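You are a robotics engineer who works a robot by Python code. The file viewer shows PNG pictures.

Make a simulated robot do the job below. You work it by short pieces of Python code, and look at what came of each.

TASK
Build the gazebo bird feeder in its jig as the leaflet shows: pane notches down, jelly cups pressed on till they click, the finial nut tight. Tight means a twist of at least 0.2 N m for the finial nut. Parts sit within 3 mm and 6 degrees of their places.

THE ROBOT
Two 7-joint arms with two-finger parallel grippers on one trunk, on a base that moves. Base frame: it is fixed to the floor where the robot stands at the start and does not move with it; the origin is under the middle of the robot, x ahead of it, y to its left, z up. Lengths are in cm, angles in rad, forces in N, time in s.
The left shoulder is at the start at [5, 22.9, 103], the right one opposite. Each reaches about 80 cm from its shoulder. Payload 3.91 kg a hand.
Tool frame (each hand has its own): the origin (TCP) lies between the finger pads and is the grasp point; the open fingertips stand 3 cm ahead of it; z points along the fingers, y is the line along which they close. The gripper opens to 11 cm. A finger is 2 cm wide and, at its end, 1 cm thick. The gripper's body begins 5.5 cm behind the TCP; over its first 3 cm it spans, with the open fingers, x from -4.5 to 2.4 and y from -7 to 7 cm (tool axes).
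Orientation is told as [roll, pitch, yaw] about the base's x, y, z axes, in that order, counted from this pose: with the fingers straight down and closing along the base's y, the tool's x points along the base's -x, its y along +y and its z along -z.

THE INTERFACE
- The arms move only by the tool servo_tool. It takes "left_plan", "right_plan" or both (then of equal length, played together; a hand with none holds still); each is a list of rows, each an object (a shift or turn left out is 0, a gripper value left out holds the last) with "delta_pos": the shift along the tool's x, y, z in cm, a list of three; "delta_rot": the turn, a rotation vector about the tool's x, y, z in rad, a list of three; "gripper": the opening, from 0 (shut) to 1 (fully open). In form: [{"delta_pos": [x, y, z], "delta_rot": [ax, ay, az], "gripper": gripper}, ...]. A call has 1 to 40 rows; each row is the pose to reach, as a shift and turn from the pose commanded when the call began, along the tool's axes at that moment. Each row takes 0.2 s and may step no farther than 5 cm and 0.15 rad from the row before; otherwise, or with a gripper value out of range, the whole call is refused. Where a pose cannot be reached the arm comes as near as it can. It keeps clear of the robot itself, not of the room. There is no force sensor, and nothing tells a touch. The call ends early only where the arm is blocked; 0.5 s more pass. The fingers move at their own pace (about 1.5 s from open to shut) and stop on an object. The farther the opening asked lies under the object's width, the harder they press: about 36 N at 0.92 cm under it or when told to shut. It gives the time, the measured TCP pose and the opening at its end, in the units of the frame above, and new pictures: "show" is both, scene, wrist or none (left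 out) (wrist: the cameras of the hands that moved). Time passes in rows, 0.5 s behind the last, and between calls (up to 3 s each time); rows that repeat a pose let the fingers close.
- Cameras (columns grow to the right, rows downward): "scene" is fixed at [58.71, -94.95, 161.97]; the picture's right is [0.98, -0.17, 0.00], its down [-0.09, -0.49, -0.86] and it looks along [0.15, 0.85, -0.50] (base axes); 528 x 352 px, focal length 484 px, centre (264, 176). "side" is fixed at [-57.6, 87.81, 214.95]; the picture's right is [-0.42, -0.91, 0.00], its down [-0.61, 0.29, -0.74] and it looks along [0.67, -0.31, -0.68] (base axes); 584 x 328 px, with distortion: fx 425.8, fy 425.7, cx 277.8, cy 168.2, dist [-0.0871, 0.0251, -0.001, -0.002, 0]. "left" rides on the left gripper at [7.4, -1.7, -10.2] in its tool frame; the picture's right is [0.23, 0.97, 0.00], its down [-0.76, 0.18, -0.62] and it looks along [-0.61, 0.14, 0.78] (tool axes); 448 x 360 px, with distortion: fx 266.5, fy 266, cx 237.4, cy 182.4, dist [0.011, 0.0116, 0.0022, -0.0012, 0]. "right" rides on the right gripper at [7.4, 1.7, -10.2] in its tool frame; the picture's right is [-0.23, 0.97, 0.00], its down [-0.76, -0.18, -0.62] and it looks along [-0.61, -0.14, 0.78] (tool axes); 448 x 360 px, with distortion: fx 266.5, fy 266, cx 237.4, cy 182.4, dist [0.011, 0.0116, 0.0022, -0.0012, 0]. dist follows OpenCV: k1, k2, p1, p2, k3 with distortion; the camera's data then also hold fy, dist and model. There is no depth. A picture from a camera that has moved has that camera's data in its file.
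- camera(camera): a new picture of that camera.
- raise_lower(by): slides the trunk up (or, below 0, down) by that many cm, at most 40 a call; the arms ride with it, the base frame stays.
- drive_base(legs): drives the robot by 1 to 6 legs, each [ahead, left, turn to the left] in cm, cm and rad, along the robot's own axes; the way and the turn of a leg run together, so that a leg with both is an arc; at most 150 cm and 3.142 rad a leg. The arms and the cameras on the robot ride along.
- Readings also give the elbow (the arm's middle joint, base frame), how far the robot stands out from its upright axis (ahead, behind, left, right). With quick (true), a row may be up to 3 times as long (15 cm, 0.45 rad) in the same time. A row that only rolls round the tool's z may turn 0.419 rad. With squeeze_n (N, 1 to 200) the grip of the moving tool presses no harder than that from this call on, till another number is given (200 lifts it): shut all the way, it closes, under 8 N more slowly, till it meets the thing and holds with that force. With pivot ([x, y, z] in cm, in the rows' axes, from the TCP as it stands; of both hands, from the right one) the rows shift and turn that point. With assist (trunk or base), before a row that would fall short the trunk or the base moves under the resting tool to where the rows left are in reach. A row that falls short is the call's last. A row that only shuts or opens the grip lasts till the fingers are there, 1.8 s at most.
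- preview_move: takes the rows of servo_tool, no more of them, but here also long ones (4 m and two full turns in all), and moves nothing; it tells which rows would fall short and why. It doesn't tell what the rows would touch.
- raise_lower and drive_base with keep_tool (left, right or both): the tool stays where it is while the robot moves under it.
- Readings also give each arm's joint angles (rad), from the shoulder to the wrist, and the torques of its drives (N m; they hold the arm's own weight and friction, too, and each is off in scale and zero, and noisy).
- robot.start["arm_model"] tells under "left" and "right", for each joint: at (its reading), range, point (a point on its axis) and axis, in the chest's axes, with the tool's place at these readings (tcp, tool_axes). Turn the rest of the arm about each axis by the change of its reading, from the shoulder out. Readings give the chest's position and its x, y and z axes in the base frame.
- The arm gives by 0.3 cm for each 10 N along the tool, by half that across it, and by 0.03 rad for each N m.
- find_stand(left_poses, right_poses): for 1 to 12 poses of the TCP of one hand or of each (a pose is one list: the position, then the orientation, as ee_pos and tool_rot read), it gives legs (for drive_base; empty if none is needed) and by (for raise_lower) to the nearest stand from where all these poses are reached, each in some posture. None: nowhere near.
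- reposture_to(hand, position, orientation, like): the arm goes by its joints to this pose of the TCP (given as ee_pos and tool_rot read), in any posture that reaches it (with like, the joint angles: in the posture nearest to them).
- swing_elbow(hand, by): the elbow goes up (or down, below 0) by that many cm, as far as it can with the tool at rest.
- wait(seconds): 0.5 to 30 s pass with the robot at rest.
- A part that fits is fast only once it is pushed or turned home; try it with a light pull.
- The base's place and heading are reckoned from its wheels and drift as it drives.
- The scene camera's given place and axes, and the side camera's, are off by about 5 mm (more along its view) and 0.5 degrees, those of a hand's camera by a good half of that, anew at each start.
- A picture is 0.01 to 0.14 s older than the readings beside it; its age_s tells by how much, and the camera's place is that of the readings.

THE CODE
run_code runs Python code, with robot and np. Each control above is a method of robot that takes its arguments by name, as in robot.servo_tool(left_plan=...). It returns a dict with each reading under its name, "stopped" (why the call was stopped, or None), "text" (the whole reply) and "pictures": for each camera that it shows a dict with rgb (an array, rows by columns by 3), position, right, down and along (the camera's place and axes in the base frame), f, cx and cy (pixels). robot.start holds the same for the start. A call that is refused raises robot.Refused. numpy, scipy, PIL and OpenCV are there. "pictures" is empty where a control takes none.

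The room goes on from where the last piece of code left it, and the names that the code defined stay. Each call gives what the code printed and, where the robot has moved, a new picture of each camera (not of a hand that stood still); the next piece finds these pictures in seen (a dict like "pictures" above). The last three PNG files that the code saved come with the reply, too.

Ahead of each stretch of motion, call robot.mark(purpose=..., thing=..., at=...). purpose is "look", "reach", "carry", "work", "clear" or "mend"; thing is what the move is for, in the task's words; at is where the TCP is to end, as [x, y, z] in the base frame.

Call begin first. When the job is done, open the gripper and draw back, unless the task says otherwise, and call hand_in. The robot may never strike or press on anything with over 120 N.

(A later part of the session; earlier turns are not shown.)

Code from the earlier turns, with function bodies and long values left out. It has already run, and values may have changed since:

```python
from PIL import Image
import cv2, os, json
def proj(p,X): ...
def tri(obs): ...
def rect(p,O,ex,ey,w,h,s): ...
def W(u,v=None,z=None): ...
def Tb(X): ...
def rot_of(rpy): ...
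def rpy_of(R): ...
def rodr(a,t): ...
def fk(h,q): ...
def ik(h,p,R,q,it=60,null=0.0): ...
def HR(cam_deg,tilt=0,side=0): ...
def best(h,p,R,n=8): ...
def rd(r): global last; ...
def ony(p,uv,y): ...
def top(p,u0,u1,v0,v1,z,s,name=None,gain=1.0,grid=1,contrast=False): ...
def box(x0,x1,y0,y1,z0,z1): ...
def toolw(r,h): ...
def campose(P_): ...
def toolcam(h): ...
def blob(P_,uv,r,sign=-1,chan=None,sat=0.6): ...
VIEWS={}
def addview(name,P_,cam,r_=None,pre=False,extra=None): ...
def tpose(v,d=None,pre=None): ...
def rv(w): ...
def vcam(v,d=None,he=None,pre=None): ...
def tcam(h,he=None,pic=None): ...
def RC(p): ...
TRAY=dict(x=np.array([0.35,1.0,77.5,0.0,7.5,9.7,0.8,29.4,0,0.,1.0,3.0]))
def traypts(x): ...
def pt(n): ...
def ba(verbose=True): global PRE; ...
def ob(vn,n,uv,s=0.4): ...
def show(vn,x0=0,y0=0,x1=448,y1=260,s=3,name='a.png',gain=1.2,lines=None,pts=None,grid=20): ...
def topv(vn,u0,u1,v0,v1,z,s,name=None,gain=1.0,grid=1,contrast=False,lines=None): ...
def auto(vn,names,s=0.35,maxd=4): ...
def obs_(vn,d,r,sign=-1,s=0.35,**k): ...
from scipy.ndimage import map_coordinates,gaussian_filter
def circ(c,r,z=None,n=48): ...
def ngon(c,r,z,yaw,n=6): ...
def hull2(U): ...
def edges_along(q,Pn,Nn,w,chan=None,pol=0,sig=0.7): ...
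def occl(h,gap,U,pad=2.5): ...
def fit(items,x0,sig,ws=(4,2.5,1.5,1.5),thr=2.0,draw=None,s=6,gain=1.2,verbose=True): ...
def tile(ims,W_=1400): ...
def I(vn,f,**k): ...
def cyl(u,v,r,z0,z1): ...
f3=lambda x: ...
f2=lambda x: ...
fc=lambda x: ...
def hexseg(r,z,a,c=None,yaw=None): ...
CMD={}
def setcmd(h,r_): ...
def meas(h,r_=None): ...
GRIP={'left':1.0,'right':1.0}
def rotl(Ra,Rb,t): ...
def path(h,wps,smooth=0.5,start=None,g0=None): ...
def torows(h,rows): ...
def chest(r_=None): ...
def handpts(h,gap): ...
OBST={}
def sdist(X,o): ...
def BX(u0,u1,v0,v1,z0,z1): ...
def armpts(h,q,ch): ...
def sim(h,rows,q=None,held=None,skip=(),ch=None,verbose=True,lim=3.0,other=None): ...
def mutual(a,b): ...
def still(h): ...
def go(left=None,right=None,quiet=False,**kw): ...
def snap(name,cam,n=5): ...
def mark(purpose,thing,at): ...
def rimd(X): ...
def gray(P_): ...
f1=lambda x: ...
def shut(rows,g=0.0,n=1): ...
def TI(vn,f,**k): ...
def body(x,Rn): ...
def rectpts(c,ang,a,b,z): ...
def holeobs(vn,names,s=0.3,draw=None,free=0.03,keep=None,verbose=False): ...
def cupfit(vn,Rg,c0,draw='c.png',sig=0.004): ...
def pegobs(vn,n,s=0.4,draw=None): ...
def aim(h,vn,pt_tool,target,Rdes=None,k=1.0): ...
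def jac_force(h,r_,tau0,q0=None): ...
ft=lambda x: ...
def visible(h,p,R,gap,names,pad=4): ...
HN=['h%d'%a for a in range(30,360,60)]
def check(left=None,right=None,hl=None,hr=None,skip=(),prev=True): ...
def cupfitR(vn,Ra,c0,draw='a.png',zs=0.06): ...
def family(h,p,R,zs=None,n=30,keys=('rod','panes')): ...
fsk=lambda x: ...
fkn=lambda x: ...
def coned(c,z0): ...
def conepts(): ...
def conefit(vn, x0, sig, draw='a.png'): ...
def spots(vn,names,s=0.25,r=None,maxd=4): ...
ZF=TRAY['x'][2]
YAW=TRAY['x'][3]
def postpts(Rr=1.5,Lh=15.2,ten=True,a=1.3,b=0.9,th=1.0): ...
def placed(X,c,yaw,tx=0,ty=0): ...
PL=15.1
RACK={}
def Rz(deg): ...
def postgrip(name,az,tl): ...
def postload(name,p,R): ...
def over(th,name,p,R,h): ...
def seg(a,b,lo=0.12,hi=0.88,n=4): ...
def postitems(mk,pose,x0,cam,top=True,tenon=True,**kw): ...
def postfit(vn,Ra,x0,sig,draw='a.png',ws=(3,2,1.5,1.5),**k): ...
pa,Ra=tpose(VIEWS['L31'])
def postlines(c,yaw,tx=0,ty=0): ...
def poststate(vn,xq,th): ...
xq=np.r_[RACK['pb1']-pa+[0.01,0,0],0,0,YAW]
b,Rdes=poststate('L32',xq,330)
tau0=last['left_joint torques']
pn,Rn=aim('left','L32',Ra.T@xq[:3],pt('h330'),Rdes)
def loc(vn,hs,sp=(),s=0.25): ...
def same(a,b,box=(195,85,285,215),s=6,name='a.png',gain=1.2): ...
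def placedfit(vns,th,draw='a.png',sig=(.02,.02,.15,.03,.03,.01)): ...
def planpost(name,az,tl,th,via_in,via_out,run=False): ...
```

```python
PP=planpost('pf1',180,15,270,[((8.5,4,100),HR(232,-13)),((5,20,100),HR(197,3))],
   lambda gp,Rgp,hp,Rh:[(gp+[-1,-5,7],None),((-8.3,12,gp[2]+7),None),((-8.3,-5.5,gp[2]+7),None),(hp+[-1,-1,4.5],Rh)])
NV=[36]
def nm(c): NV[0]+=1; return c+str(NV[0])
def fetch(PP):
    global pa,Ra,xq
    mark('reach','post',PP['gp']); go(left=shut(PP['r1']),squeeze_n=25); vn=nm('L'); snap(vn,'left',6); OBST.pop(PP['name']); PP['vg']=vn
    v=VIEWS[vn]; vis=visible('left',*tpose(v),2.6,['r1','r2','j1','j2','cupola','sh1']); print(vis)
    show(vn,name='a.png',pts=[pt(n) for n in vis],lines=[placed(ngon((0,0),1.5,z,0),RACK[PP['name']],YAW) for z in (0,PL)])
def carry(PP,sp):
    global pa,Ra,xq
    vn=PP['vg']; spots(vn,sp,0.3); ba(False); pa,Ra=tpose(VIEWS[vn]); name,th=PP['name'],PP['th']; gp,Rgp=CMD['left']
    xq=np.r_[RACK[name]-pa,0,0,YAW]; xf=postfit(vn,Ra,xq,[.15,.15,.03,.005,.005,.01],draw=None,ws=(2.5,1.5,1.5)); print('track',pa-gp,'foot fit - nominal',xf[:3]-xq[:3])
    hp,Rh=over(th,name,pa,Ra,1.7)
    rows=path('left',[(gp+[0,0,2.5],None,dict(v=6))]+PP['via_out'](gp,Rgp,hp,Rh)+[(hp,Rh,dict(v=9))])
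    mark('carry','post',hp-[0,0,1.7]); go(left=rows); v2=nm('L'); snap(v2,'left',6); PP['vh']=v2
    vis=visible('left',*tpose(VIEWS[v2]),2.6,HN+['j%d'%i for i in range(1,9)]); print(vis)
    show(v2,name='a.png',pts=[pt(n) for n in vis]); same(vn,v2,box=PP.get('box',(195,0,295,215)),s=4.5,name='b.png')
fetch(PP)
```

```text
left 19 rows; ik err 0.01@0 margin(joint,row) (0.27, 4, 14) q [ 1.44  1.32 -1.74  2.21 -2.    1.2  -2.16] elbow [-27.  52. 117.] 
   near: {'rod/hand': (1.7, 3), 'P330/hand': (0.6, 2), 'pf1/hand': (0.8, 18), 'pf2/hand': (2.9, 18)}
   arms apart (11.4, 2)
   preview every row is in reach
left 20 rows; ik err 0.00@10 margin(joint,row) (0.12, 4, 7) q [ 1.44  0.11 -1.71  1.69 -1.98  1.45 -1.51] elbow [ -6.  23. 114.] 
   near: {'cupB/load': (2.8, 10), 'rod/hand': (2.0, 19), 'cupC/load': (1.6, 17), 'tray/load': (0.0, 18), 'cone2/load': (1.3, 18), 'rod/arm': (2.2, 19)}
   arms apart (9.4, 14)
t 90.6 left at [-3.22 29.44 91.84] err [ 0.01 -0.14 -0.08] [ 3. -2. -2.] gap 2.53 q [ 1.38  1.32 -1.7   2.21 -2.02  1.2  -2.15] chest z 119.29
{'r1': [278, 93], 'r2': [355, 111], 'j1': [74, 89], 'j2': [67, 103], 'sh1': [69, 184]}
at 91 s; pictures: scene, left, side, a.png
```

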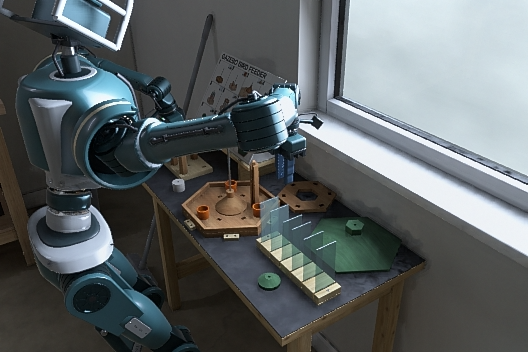

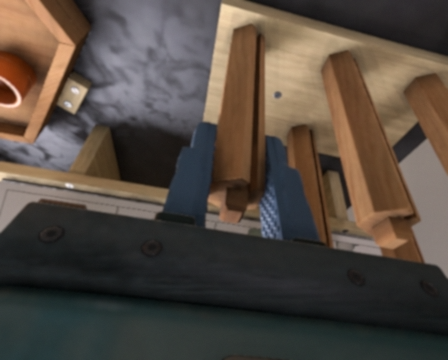

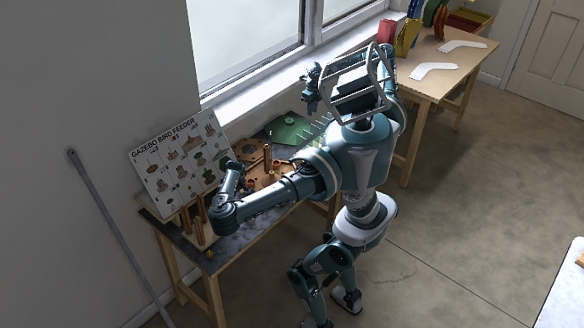

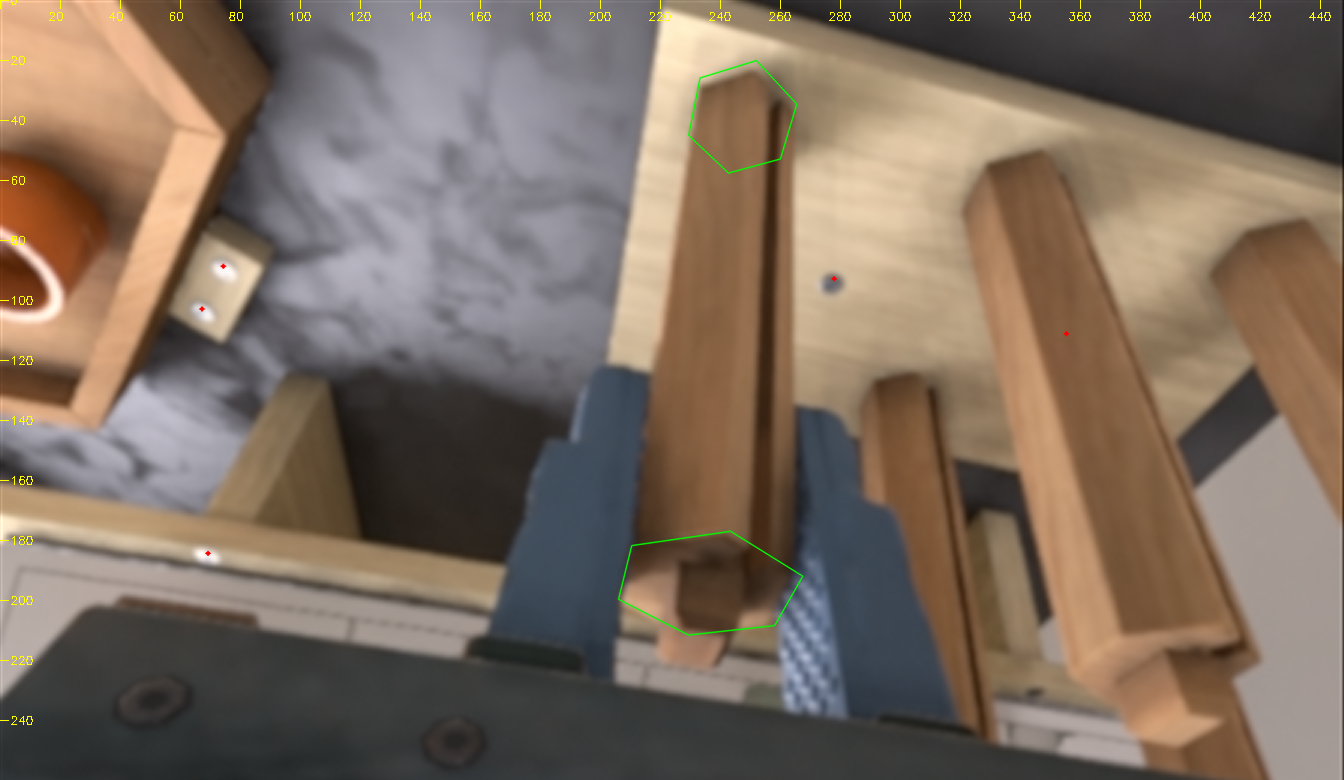

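```python
def spots(vn,names,s=0.25,r=None,maxd=4):
    q=vcam(vn); g=gray(q)
    for n in names:
        X=pt(n); uv=proj(q,X)[0]; k=q['f']/((X-q['position'])@q['along']); ob_=np.linalg.norm(X-q['position'])*k/q['f']; rad=r or 0.42*k*ob_+1.3
        t=np.linspace(0,2*np.pi,16,endpoint=False); at=lambda rr:map_coordinates(g,[uv[1]+rr*np.sin(t),uv[0]+rr*np.cos(t)],order=1,mode='nearest')
        con=np.mean(at(0.18*k))-np.median(at(rad+1))
        b=blob(q,uv,rad,1 if con>0 else -1) if abs(con)>12 else None
        if b is not None and np.linalg.norm(b-uv)<maxd: ob(vn,n,b,s if con<0 else s*1.6)
        else: print('miss',n,uv,b,round(float(con)))
carry(PP,['r1','j1','j2'])
```

```text
fit [0.483, 0.077, -14.184, 0.005, -0.003, -0.015] +- [0.018, 0.014, 0.025, 0.001, 0.002, 0.009] n/mad [(9, 0.15), (62, 0.28), (6, 0.86), (9, 0.03), (13, 1.11), (62, 0.33), (35, 0.39)]
track [-0.1  -0.1  -0.09] foot fit - nominal [ 0.08 -0.02 -0.02]
t 94.7 left at [-0.61 -6.49 93.3 ] err [-0.03  0.08 -0.17] [-2.  1. -1.] gap 2.53 q [ 1.47  0.11 -1.69  1.71 -1.95  1.47 -1.5 ] chest z 118.82
{'h30': [331, 119], 'h90': [405, 74], 'h270': [246, 33], 'h330': [266, 104], 'j1': [408, 131], 'j2': [387, 142], 'j5': [178, 78], 'j6': [188, 98]}
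at 95 s; pictures: scene, left, side, a.png, b.png
```

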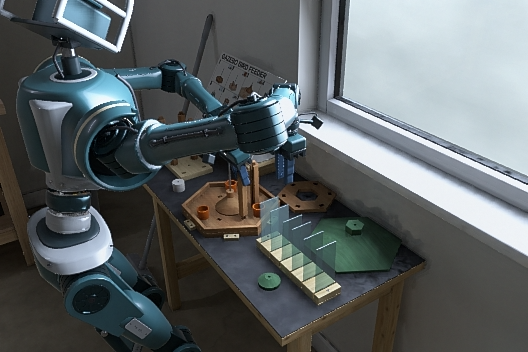

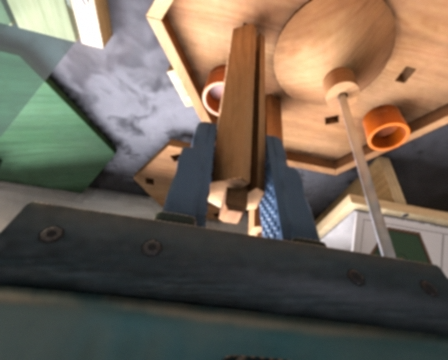

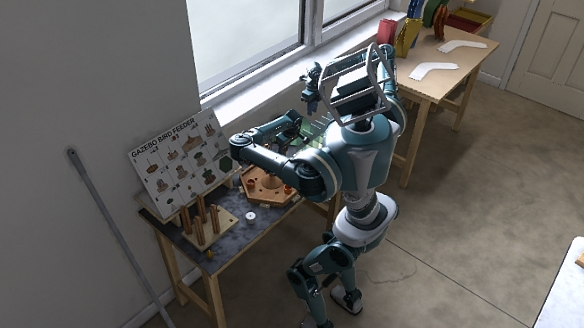

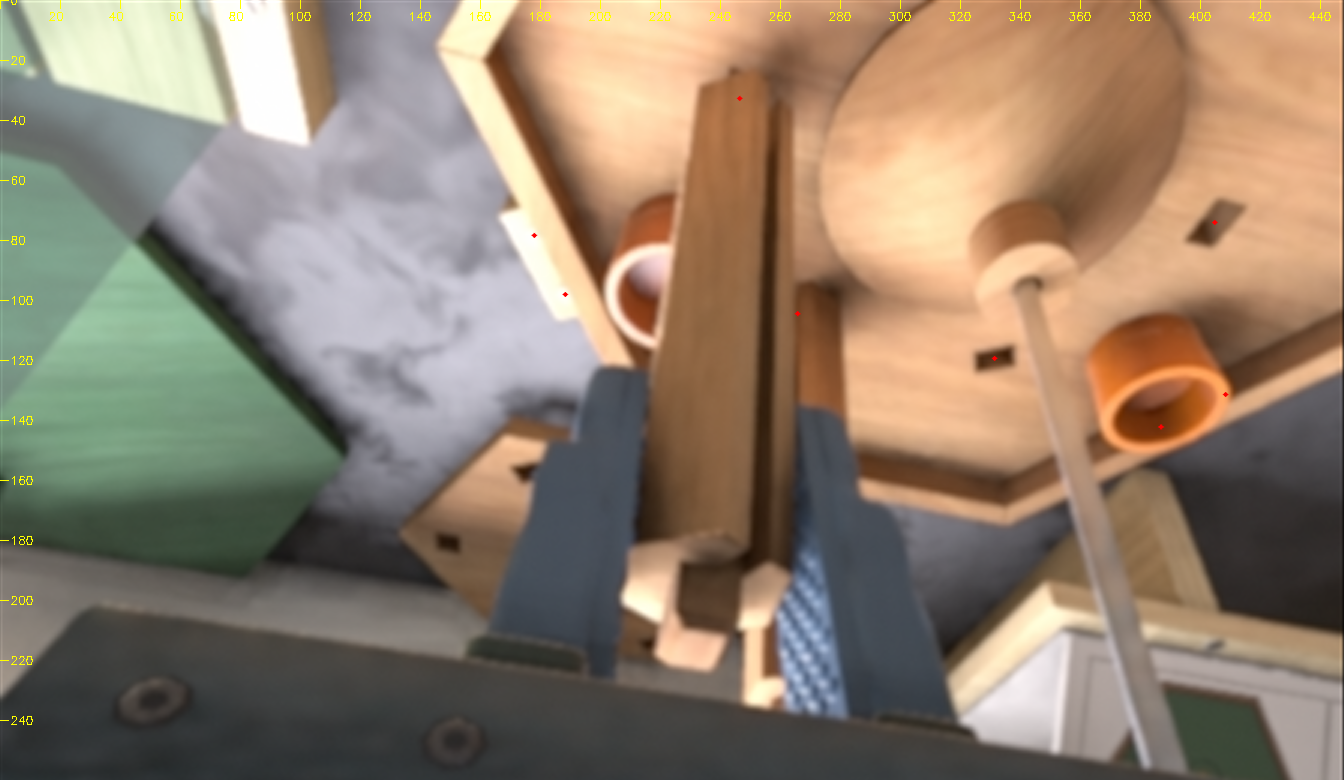

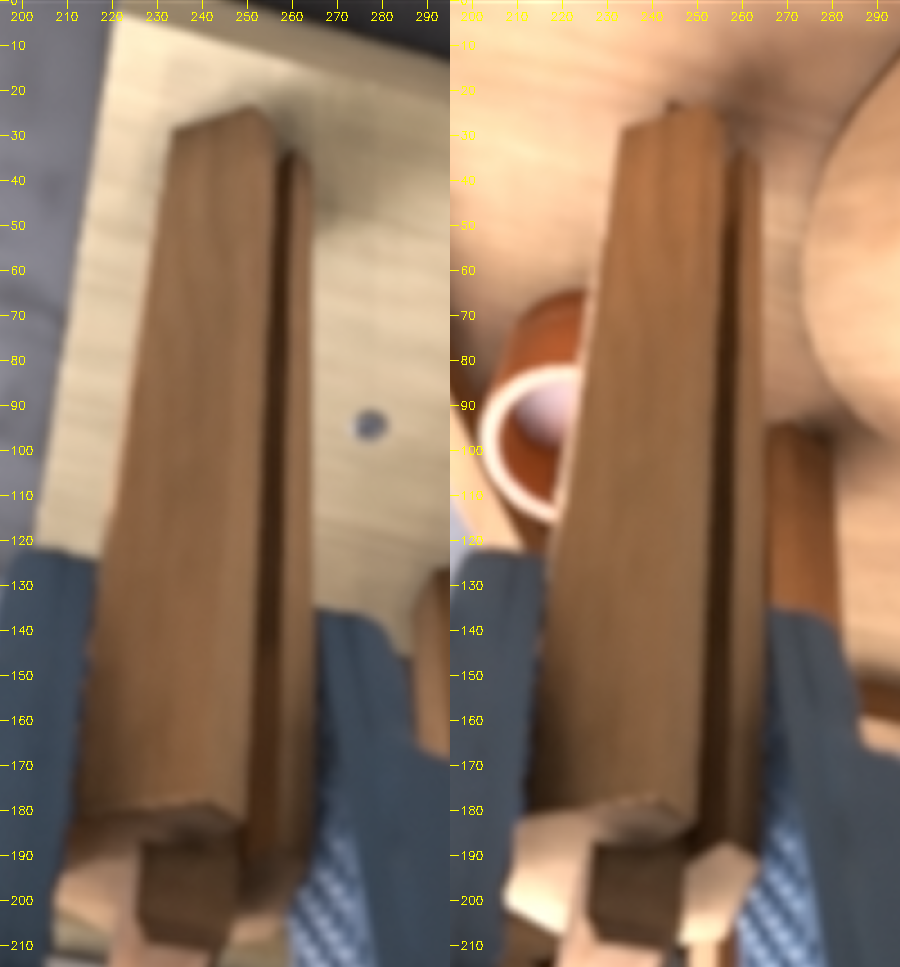

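```python
xq[0]+=0.04
loc(PP['vh'],['h30','h90']); holeobs(PP['vh'],['g270'],0.4,free=0.1); ba(False)
b,Rdes=poststate(PP['vh'],xq,270)
def rsnap():
    vn=nm('R'); v=snap(vn,'right',5); v['p'],v['R']=tpose(VIEWS['R31']); v['sig']=0.06; spots(vn,['k1','k2','cap','j5','j6','j7','j8'],0.3); ba(False); return vn
def footcheck(vn,b,th,draw='a.png'):
    x0=np.r_[b,0,0,np.radians(th-270)+YAW]; pose=lambda x,X:placed(X,x[:3],x[5],x[3],x[4])
    x=fit(postitems(lambda f,**kw:I(vn,f,**kw),pose,x0,vcam(vn)['position'],top=False,tenon=False),x0,[.2,.2,.03,.005,.005,.005],ws=(2.5,1.5,1.5),draw=(draw,800),verbose=False); print('right camera: foot-hole',x[:3]-pt('h%d'%th)); return x
vr=rsnap(); footcheck(vr,b,270)
```

```text
L38 foot-hole [-0.02  0.08  1.59] rot mrad [-1.3  0.8 -0.5] track [-0.05  0.09 -0.1 ]
right camera: foot-hole [-0.11  0.12  1.59]
at 95 s; pictures: a.png
```

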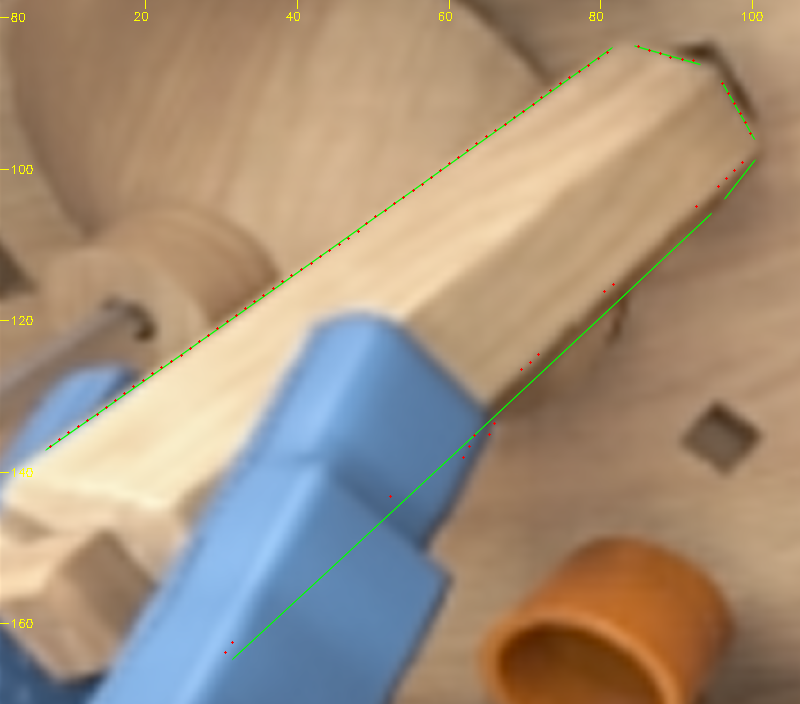

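```python
xq[0]-=0.04
def insert(PP,hs,sp=()):
    global pn,Rn
    th=PP['th']; b,Rdes=poststate(PP['vh'],xq,th); tau0=last['left_joint torques']
    pn,Rn=aim('left',PP['vh'],Ra.T@xq[:3],pt('h%d'%th),Rdes)
    go(left=path('left',[(pn+[0,0,1.35],Rn,dict(v=1.2)),(pn+[0,0,0.55],None,dict(v=2))],smooth=0.3)); vn=nm('L'); snap(vn,'left',5); loc(vn,hs,sp)
    b,_=poststate(vn,xq,th); F=jac_force('left',last,tau0); print(F); same(PP['vh'],vn,box=(195,0,295,215),s=3.5)
    if b[2]-ZF>0.75 or F[2]<-6: print('NOT IN'); return False
    mark('work','post',pn)
    go(left=path('left',[(pn-[0,0,0.4],None,dict(v=2))],smooth=0.2)); vn=nm('L'); snap(vn,'left',5); loc(vn,hs,sp)
    b,_=poststate(vn,xq,th); F=jac_force('left',last,tau0); print(F); same(PP['vh'],vn,box=(195,0,295,215),s=3.5)
    if abs(b[2]-ZF)>0.13: print('NOT HOME'); return False
    mark('clear','post',pn+[0,0,7])
    go(left=[(pn-[0,0,0.05],Rn,GRIP['left']),(pn-[0,0,0.05],Rn,4.2/11)],quiet=True); OBST['P%d'%th]=('cyl',*pt('h%d'%th)[:2],1.45,77,93.7); return True
print(insert(PP,['h30','h90']))
```

```text
L38 foot-hole [-0.06  0.08  1.59] rot mrad [-1.3  0.8 -0.4] track [-0.05  0.09 -0.1 ]
t 95.9 left at [-0.55 -6.68 92.4 ] err [-0.03 -0.03 -0.02] [5. 3. 1.] gap 2.53 q [ 1.46  0.1  -1.71  1.69 -1.97  1.46 -1.5 ] chest z 118.82
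L40 foot-hole [0.02 0.03 0.66] rot mrad [5.3 2.4 0.6] track [0.   0.04 0.  ]
[ 1.17 -1.62 -0.26]
t 96.7 left at [-0.61 -6.65 91.86] err [-0.09  0.01  0.39] [4. 1. 1.] gap 2.53 q [ 1.44  0.1  -1.72  1.69 -1.98  1.45 -1.5 ] chest z 118.86
L41 foot-hole [-0.02  0.02  0.01] rot mrad [ 3.5 -0.2  0.7] track [-0.07  0.06  0.31]
[-0.8  -3.02 -8.71]
True
at 98 s; pictures: scene, left, side, a.png
```

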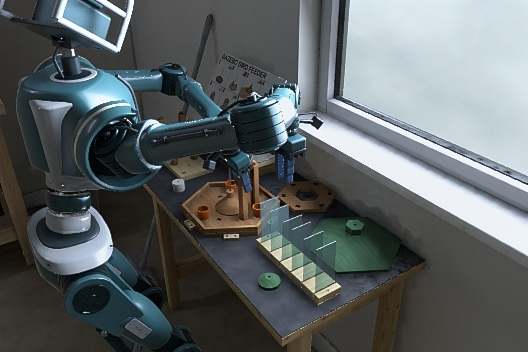

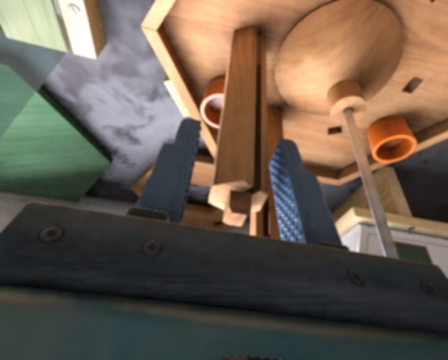

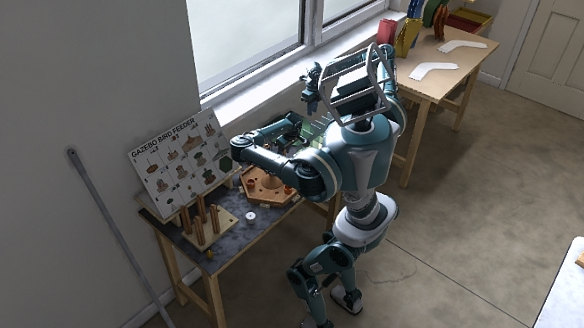

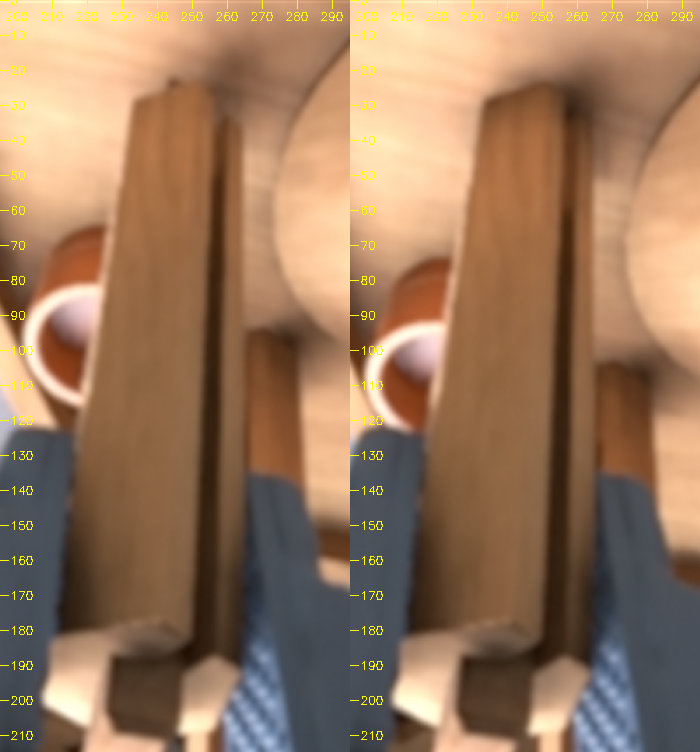

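```python
PP=planpost('pb2',180,-6,30,[((-8.5,-6,100),HR(180,12)),((-8.5,10,100),HR(182,5)),((2,30,100),HR(182,-5))],
   lambda gp,Rgp,hp,Rh:[(gp+[0,-5,7.5],HR(188,-6)),((5,20,gp[2]+8),HR(250,-6)),(hp+[0.8,3,5.5],Rh)])
```

```text
left 23 rows; ik err 0.01@0 margin(joint,row) (0.26, 4, 9) q [ 1.4   1.07 -1.58  1.5  -1.6   1.5  -2.71] elbow [-20.  48. 116.] 
   near: {'rod/hand': (2.2, 2), 'rod/arm': (2.5, 0), 'P270/hand': (0.5, 2), 'pb2/hand': (0.8, 22), 'pb3/hand': (2.9, 22)}
   arms apart (9.9, 3)
   preview every row is in reach
left 26 rows; ik err 0.01@24 margin(joint,row) (0.36, 6, 5) q [ 1.42  0.44 -1.62  1.58 -1.73  1.36  0.11] elbow [ -8.  33. 114.] 
   near: {'shelf/load': (2.6, 18), 'cupA/load': (1.3, 21), 'rod/hand': (1.8, 24), 'tray/load': (0.0, 24), 'cone2/load': (1.2, 25)}
   arms apart (20.5, 23)
at 98 s; pictures: scene, side
```

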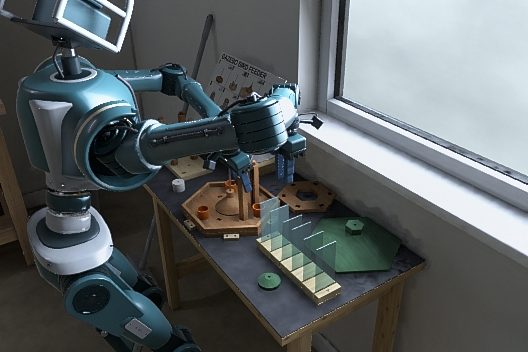

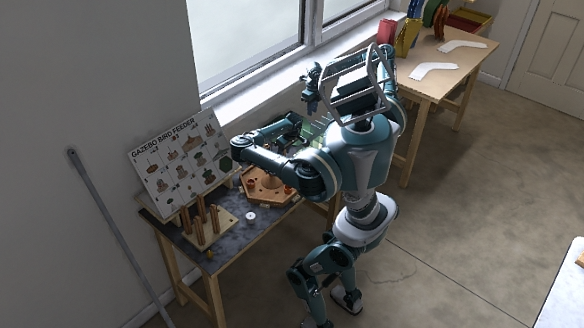

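```python
fetch(PP); os.rename('a.png','c.png'); assert 2.4<last['left_finger_gap']<2.65
carry(PP,['r1','r2','j1','j2'])
```

```text
t 103.6 left at [ 5.25 37.56 91.81] err [-0.02  0.03 -0.14] [2. 2. 3.] gap 2.55 q [ 1.35  1.07 -1.53  1.49 -1.62  1.5  -2.71] chest z 119.52
{'r1': [196, 36], 'r2': [288, 60]}
miss j1 [-55.52  38.79] None 1
miss j2 [-64.25  62.27] None 0
fit [-0.076, -0.007, -14.226, 0.0, 0.001, -0.011] +- [0.021, 0.022, 0.029, 0.002, 0.002, 0.009] n/mad [(8, 0.2), (25, 0.21), (3, 0.45), (8, 0.16), (18, 0.08), (21, 0.37), (41, 0.67)]
track [-0.04  0.03 -0.07] foot fit - nominal [ 0.01  0.03 -0.01]
t 109.1 left at [ 6.24  4.69 93.4 ] err [-0.09 -0.11 -0.12] [0. 1. 3.] gap 2.55 q [ 1.39  0.44 -1.54  1.6  -1.75  1.42  0.12] chest z 119.27
{'h30': [231, 90], 'h90': [251, 156], 'h150': [313, 168], 'h210': [370, 123], 'h270': [368, 47], 'h330': [290, 25], 'j2': [168, 135]}
at 109 s; pictures: scene, left, side, c.png, a.png, b.png
```

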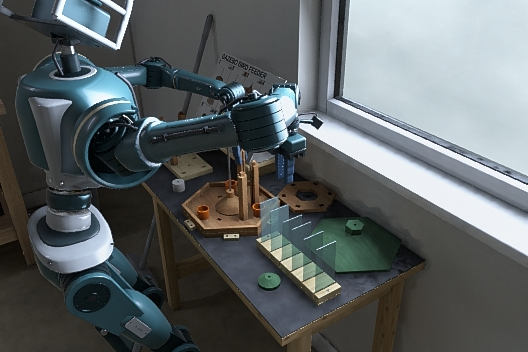

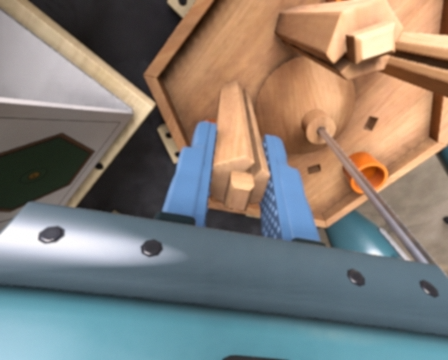

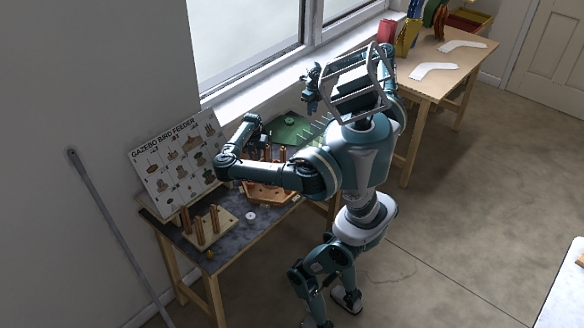

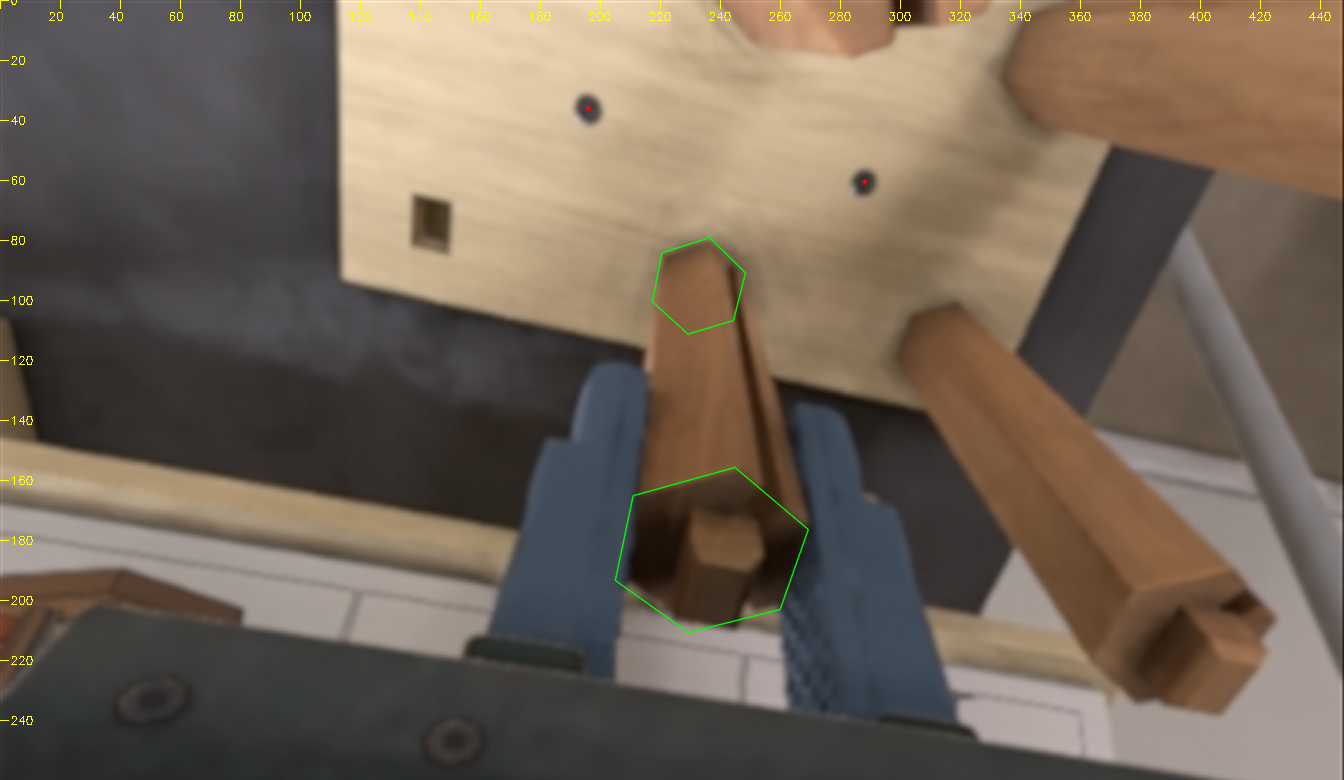

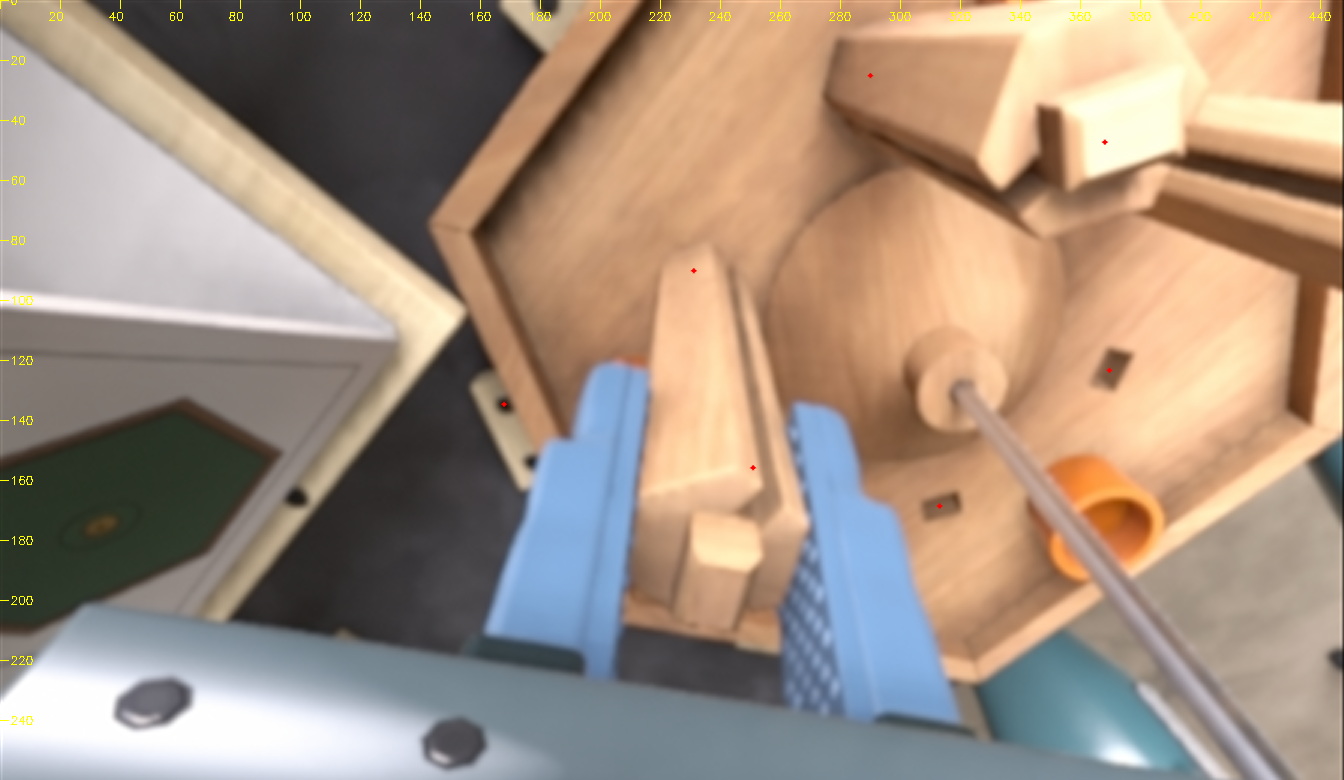

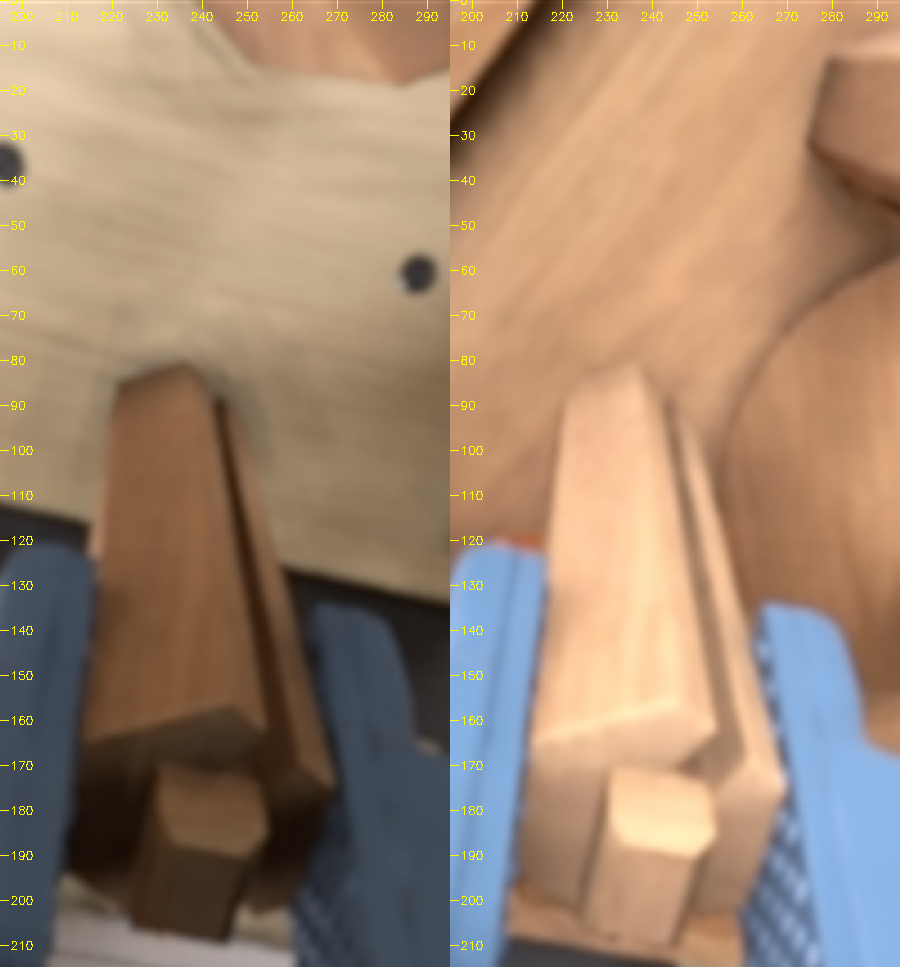

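```python
loc(PP['vh'],['h150','h210'],['j2','sh1'])
ok=insert(PP,['h150','h210'],['sh1']); print(ok)
if ok:
    PP=planpost('pb3',360,0,90,[((7,14,100),HR(315,-4)),((5,34,101),HR(355,0))],
       lambda gp,Rgp,hp,Rh:[(gp+[0,-5,7.5],None),((4.5,30,gp[2]+8),HR(300,0)),((2,21,gp[2]+8),HR(225,0)),(hp+[0,3,5.5],Rh)])
```

```text
L43 foot-hole [-0.13  0.03  1.64] rot mrad [1.1 2.7 2.8] track [-0.1   0.01 -0.06]
t 110.3 left at [ 6.44  4.87 92.31] err [ 0.01  0.08 -0.13] [4. 4. 6.] gap 2.55 q [ 1.37  0.43 -1.55  1.58 -1.77  1.4   0.11] chest z 119.27
L44 foot-hole [0.01 0.02 0.54] rot mrad [1.9 0.9 3. ] track [-0.08  0.01 -0.07]
[ 0.96 -1.04 -1.75]
t 111.3 left at [ 6.34  4.82 91.85] err [-0.09  0.03  0.36] [2. 3. 4.] gap 2.55 q [ 1.36  0.43 -1.56  1.57 -1.77  1.39  0.11] chest z 119.29
L45 foot-hole [ 0.02 -0.    0.05] rot mrad [1.9 0.3 1.7] track [-0.07 -0.01  0.38]
[ 1.98 -2.53 -9.82]
True
left 20 rows; ik err 0.01@0 margin(joint,row) (0.39, 6, 10) q [ 1.34  1.21 -1.52  1.42 -1.63  1.39  0.22] elbow [-24.  50. 116.] 
   near: {'rod/hand': (1.9, 1), 'P30/hand': (0.5, 2), 'pb3/hand': (0.7, 15)}
   arms apart (20.3, 1)
   preview every row is in reach
left 34 rows; ik err 0.01@1 margin(joint,row) (0.4, 6, 24) q [ 1.37  0.56 -1.6   1.84 -1.77  1.49 -1.85] elbow [-10.  37. 114.] 
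   near: {'cupA/load': (1.6, 30), 'rod/hand': (1.8, 32), 'tray/load': (0.0, 32), 'cone2/load': (1.2, 33)}
   arms apart (25.7, 32)
at 112 s; pictures: scene, left, side, a.png
```

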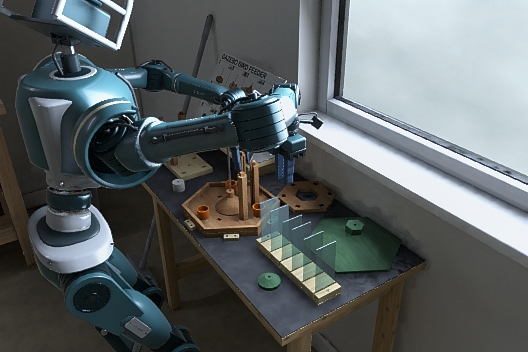

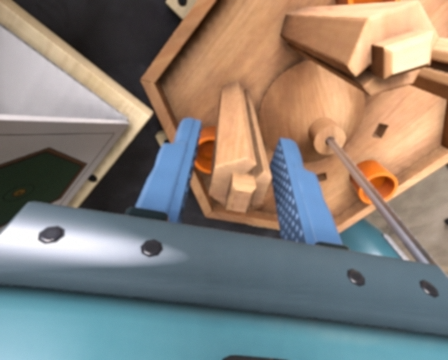

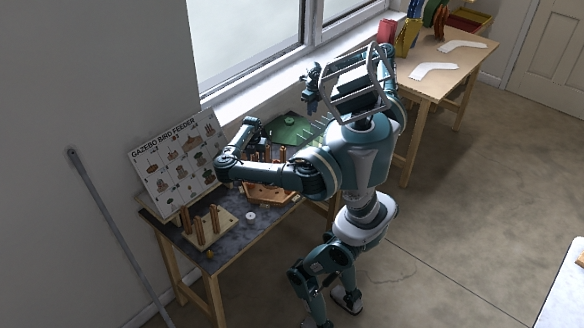

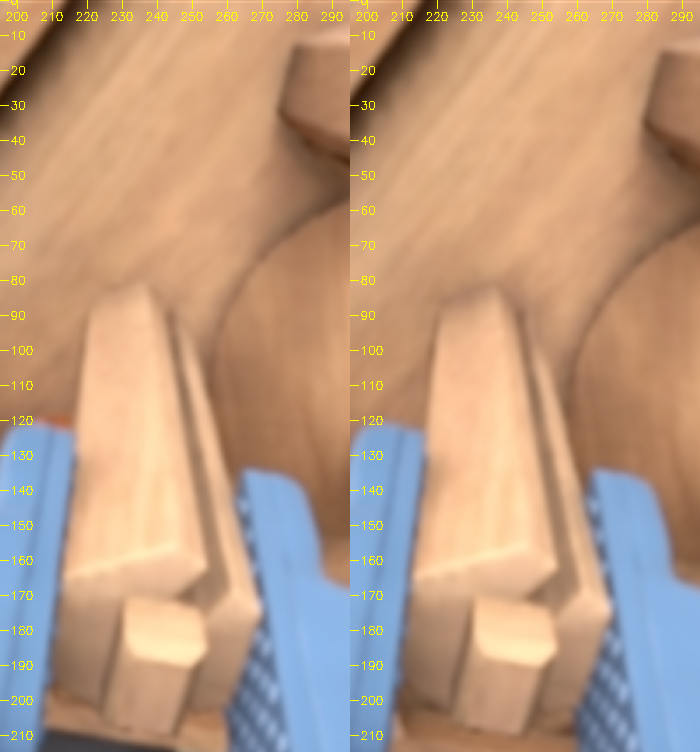

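```python
fetch(PP); os.rename('a.png','c.png'); assert 2.4<last['left_finger_gap']<2.65
carry(PP,['r2'])
```

```text
t 117.2 left at [ 5.17 45.65 91.82] err [-0.03  0.12 -0.14] [2. 3. 3.] gap 2.53 q [ 1.28  1.2  -1.46  1.42 -1.65  1.4   0.22] chest z 119.88
{'r1': [341, 145], 'r2': [268, 129], 'cupola': [388, 227]}
fit [0.045, 0.028, -14.225, 0.001, -0.001, -0.005] +- [0.028, 0.024, 0.027, 0.002, 0.002, 0.009] n/mad [(7, 0.89), (11, 0.33), (36, 0.2), (8, 0.13), (37, 0.05), (3, 0.5), (32, 0.69)]
track [-0.08  0.04 -0.07] foot fit - nominal [-0.03  0.07  0.01]
t 124.1 left at [-0.03  8.39 93.47] err [-0.04 -0.11 -0.06] [ 3. -6. -3.] gap 2.53 q [ 1.38  0.56 -1.58  1.85 -1.76  1.5  -1.84] chest z 119.85
{'h30': [189, 125], 'h90': [238, 72], 'h270': [65, 28], 'h330': [116, 109], 'j3': [161, 175], 'j4': [141, 172], 'j5': [16, 82], 'j6': [35, 105]}
at 124 s; pictures: scene, left, side, c.png, a.png, b.png
```

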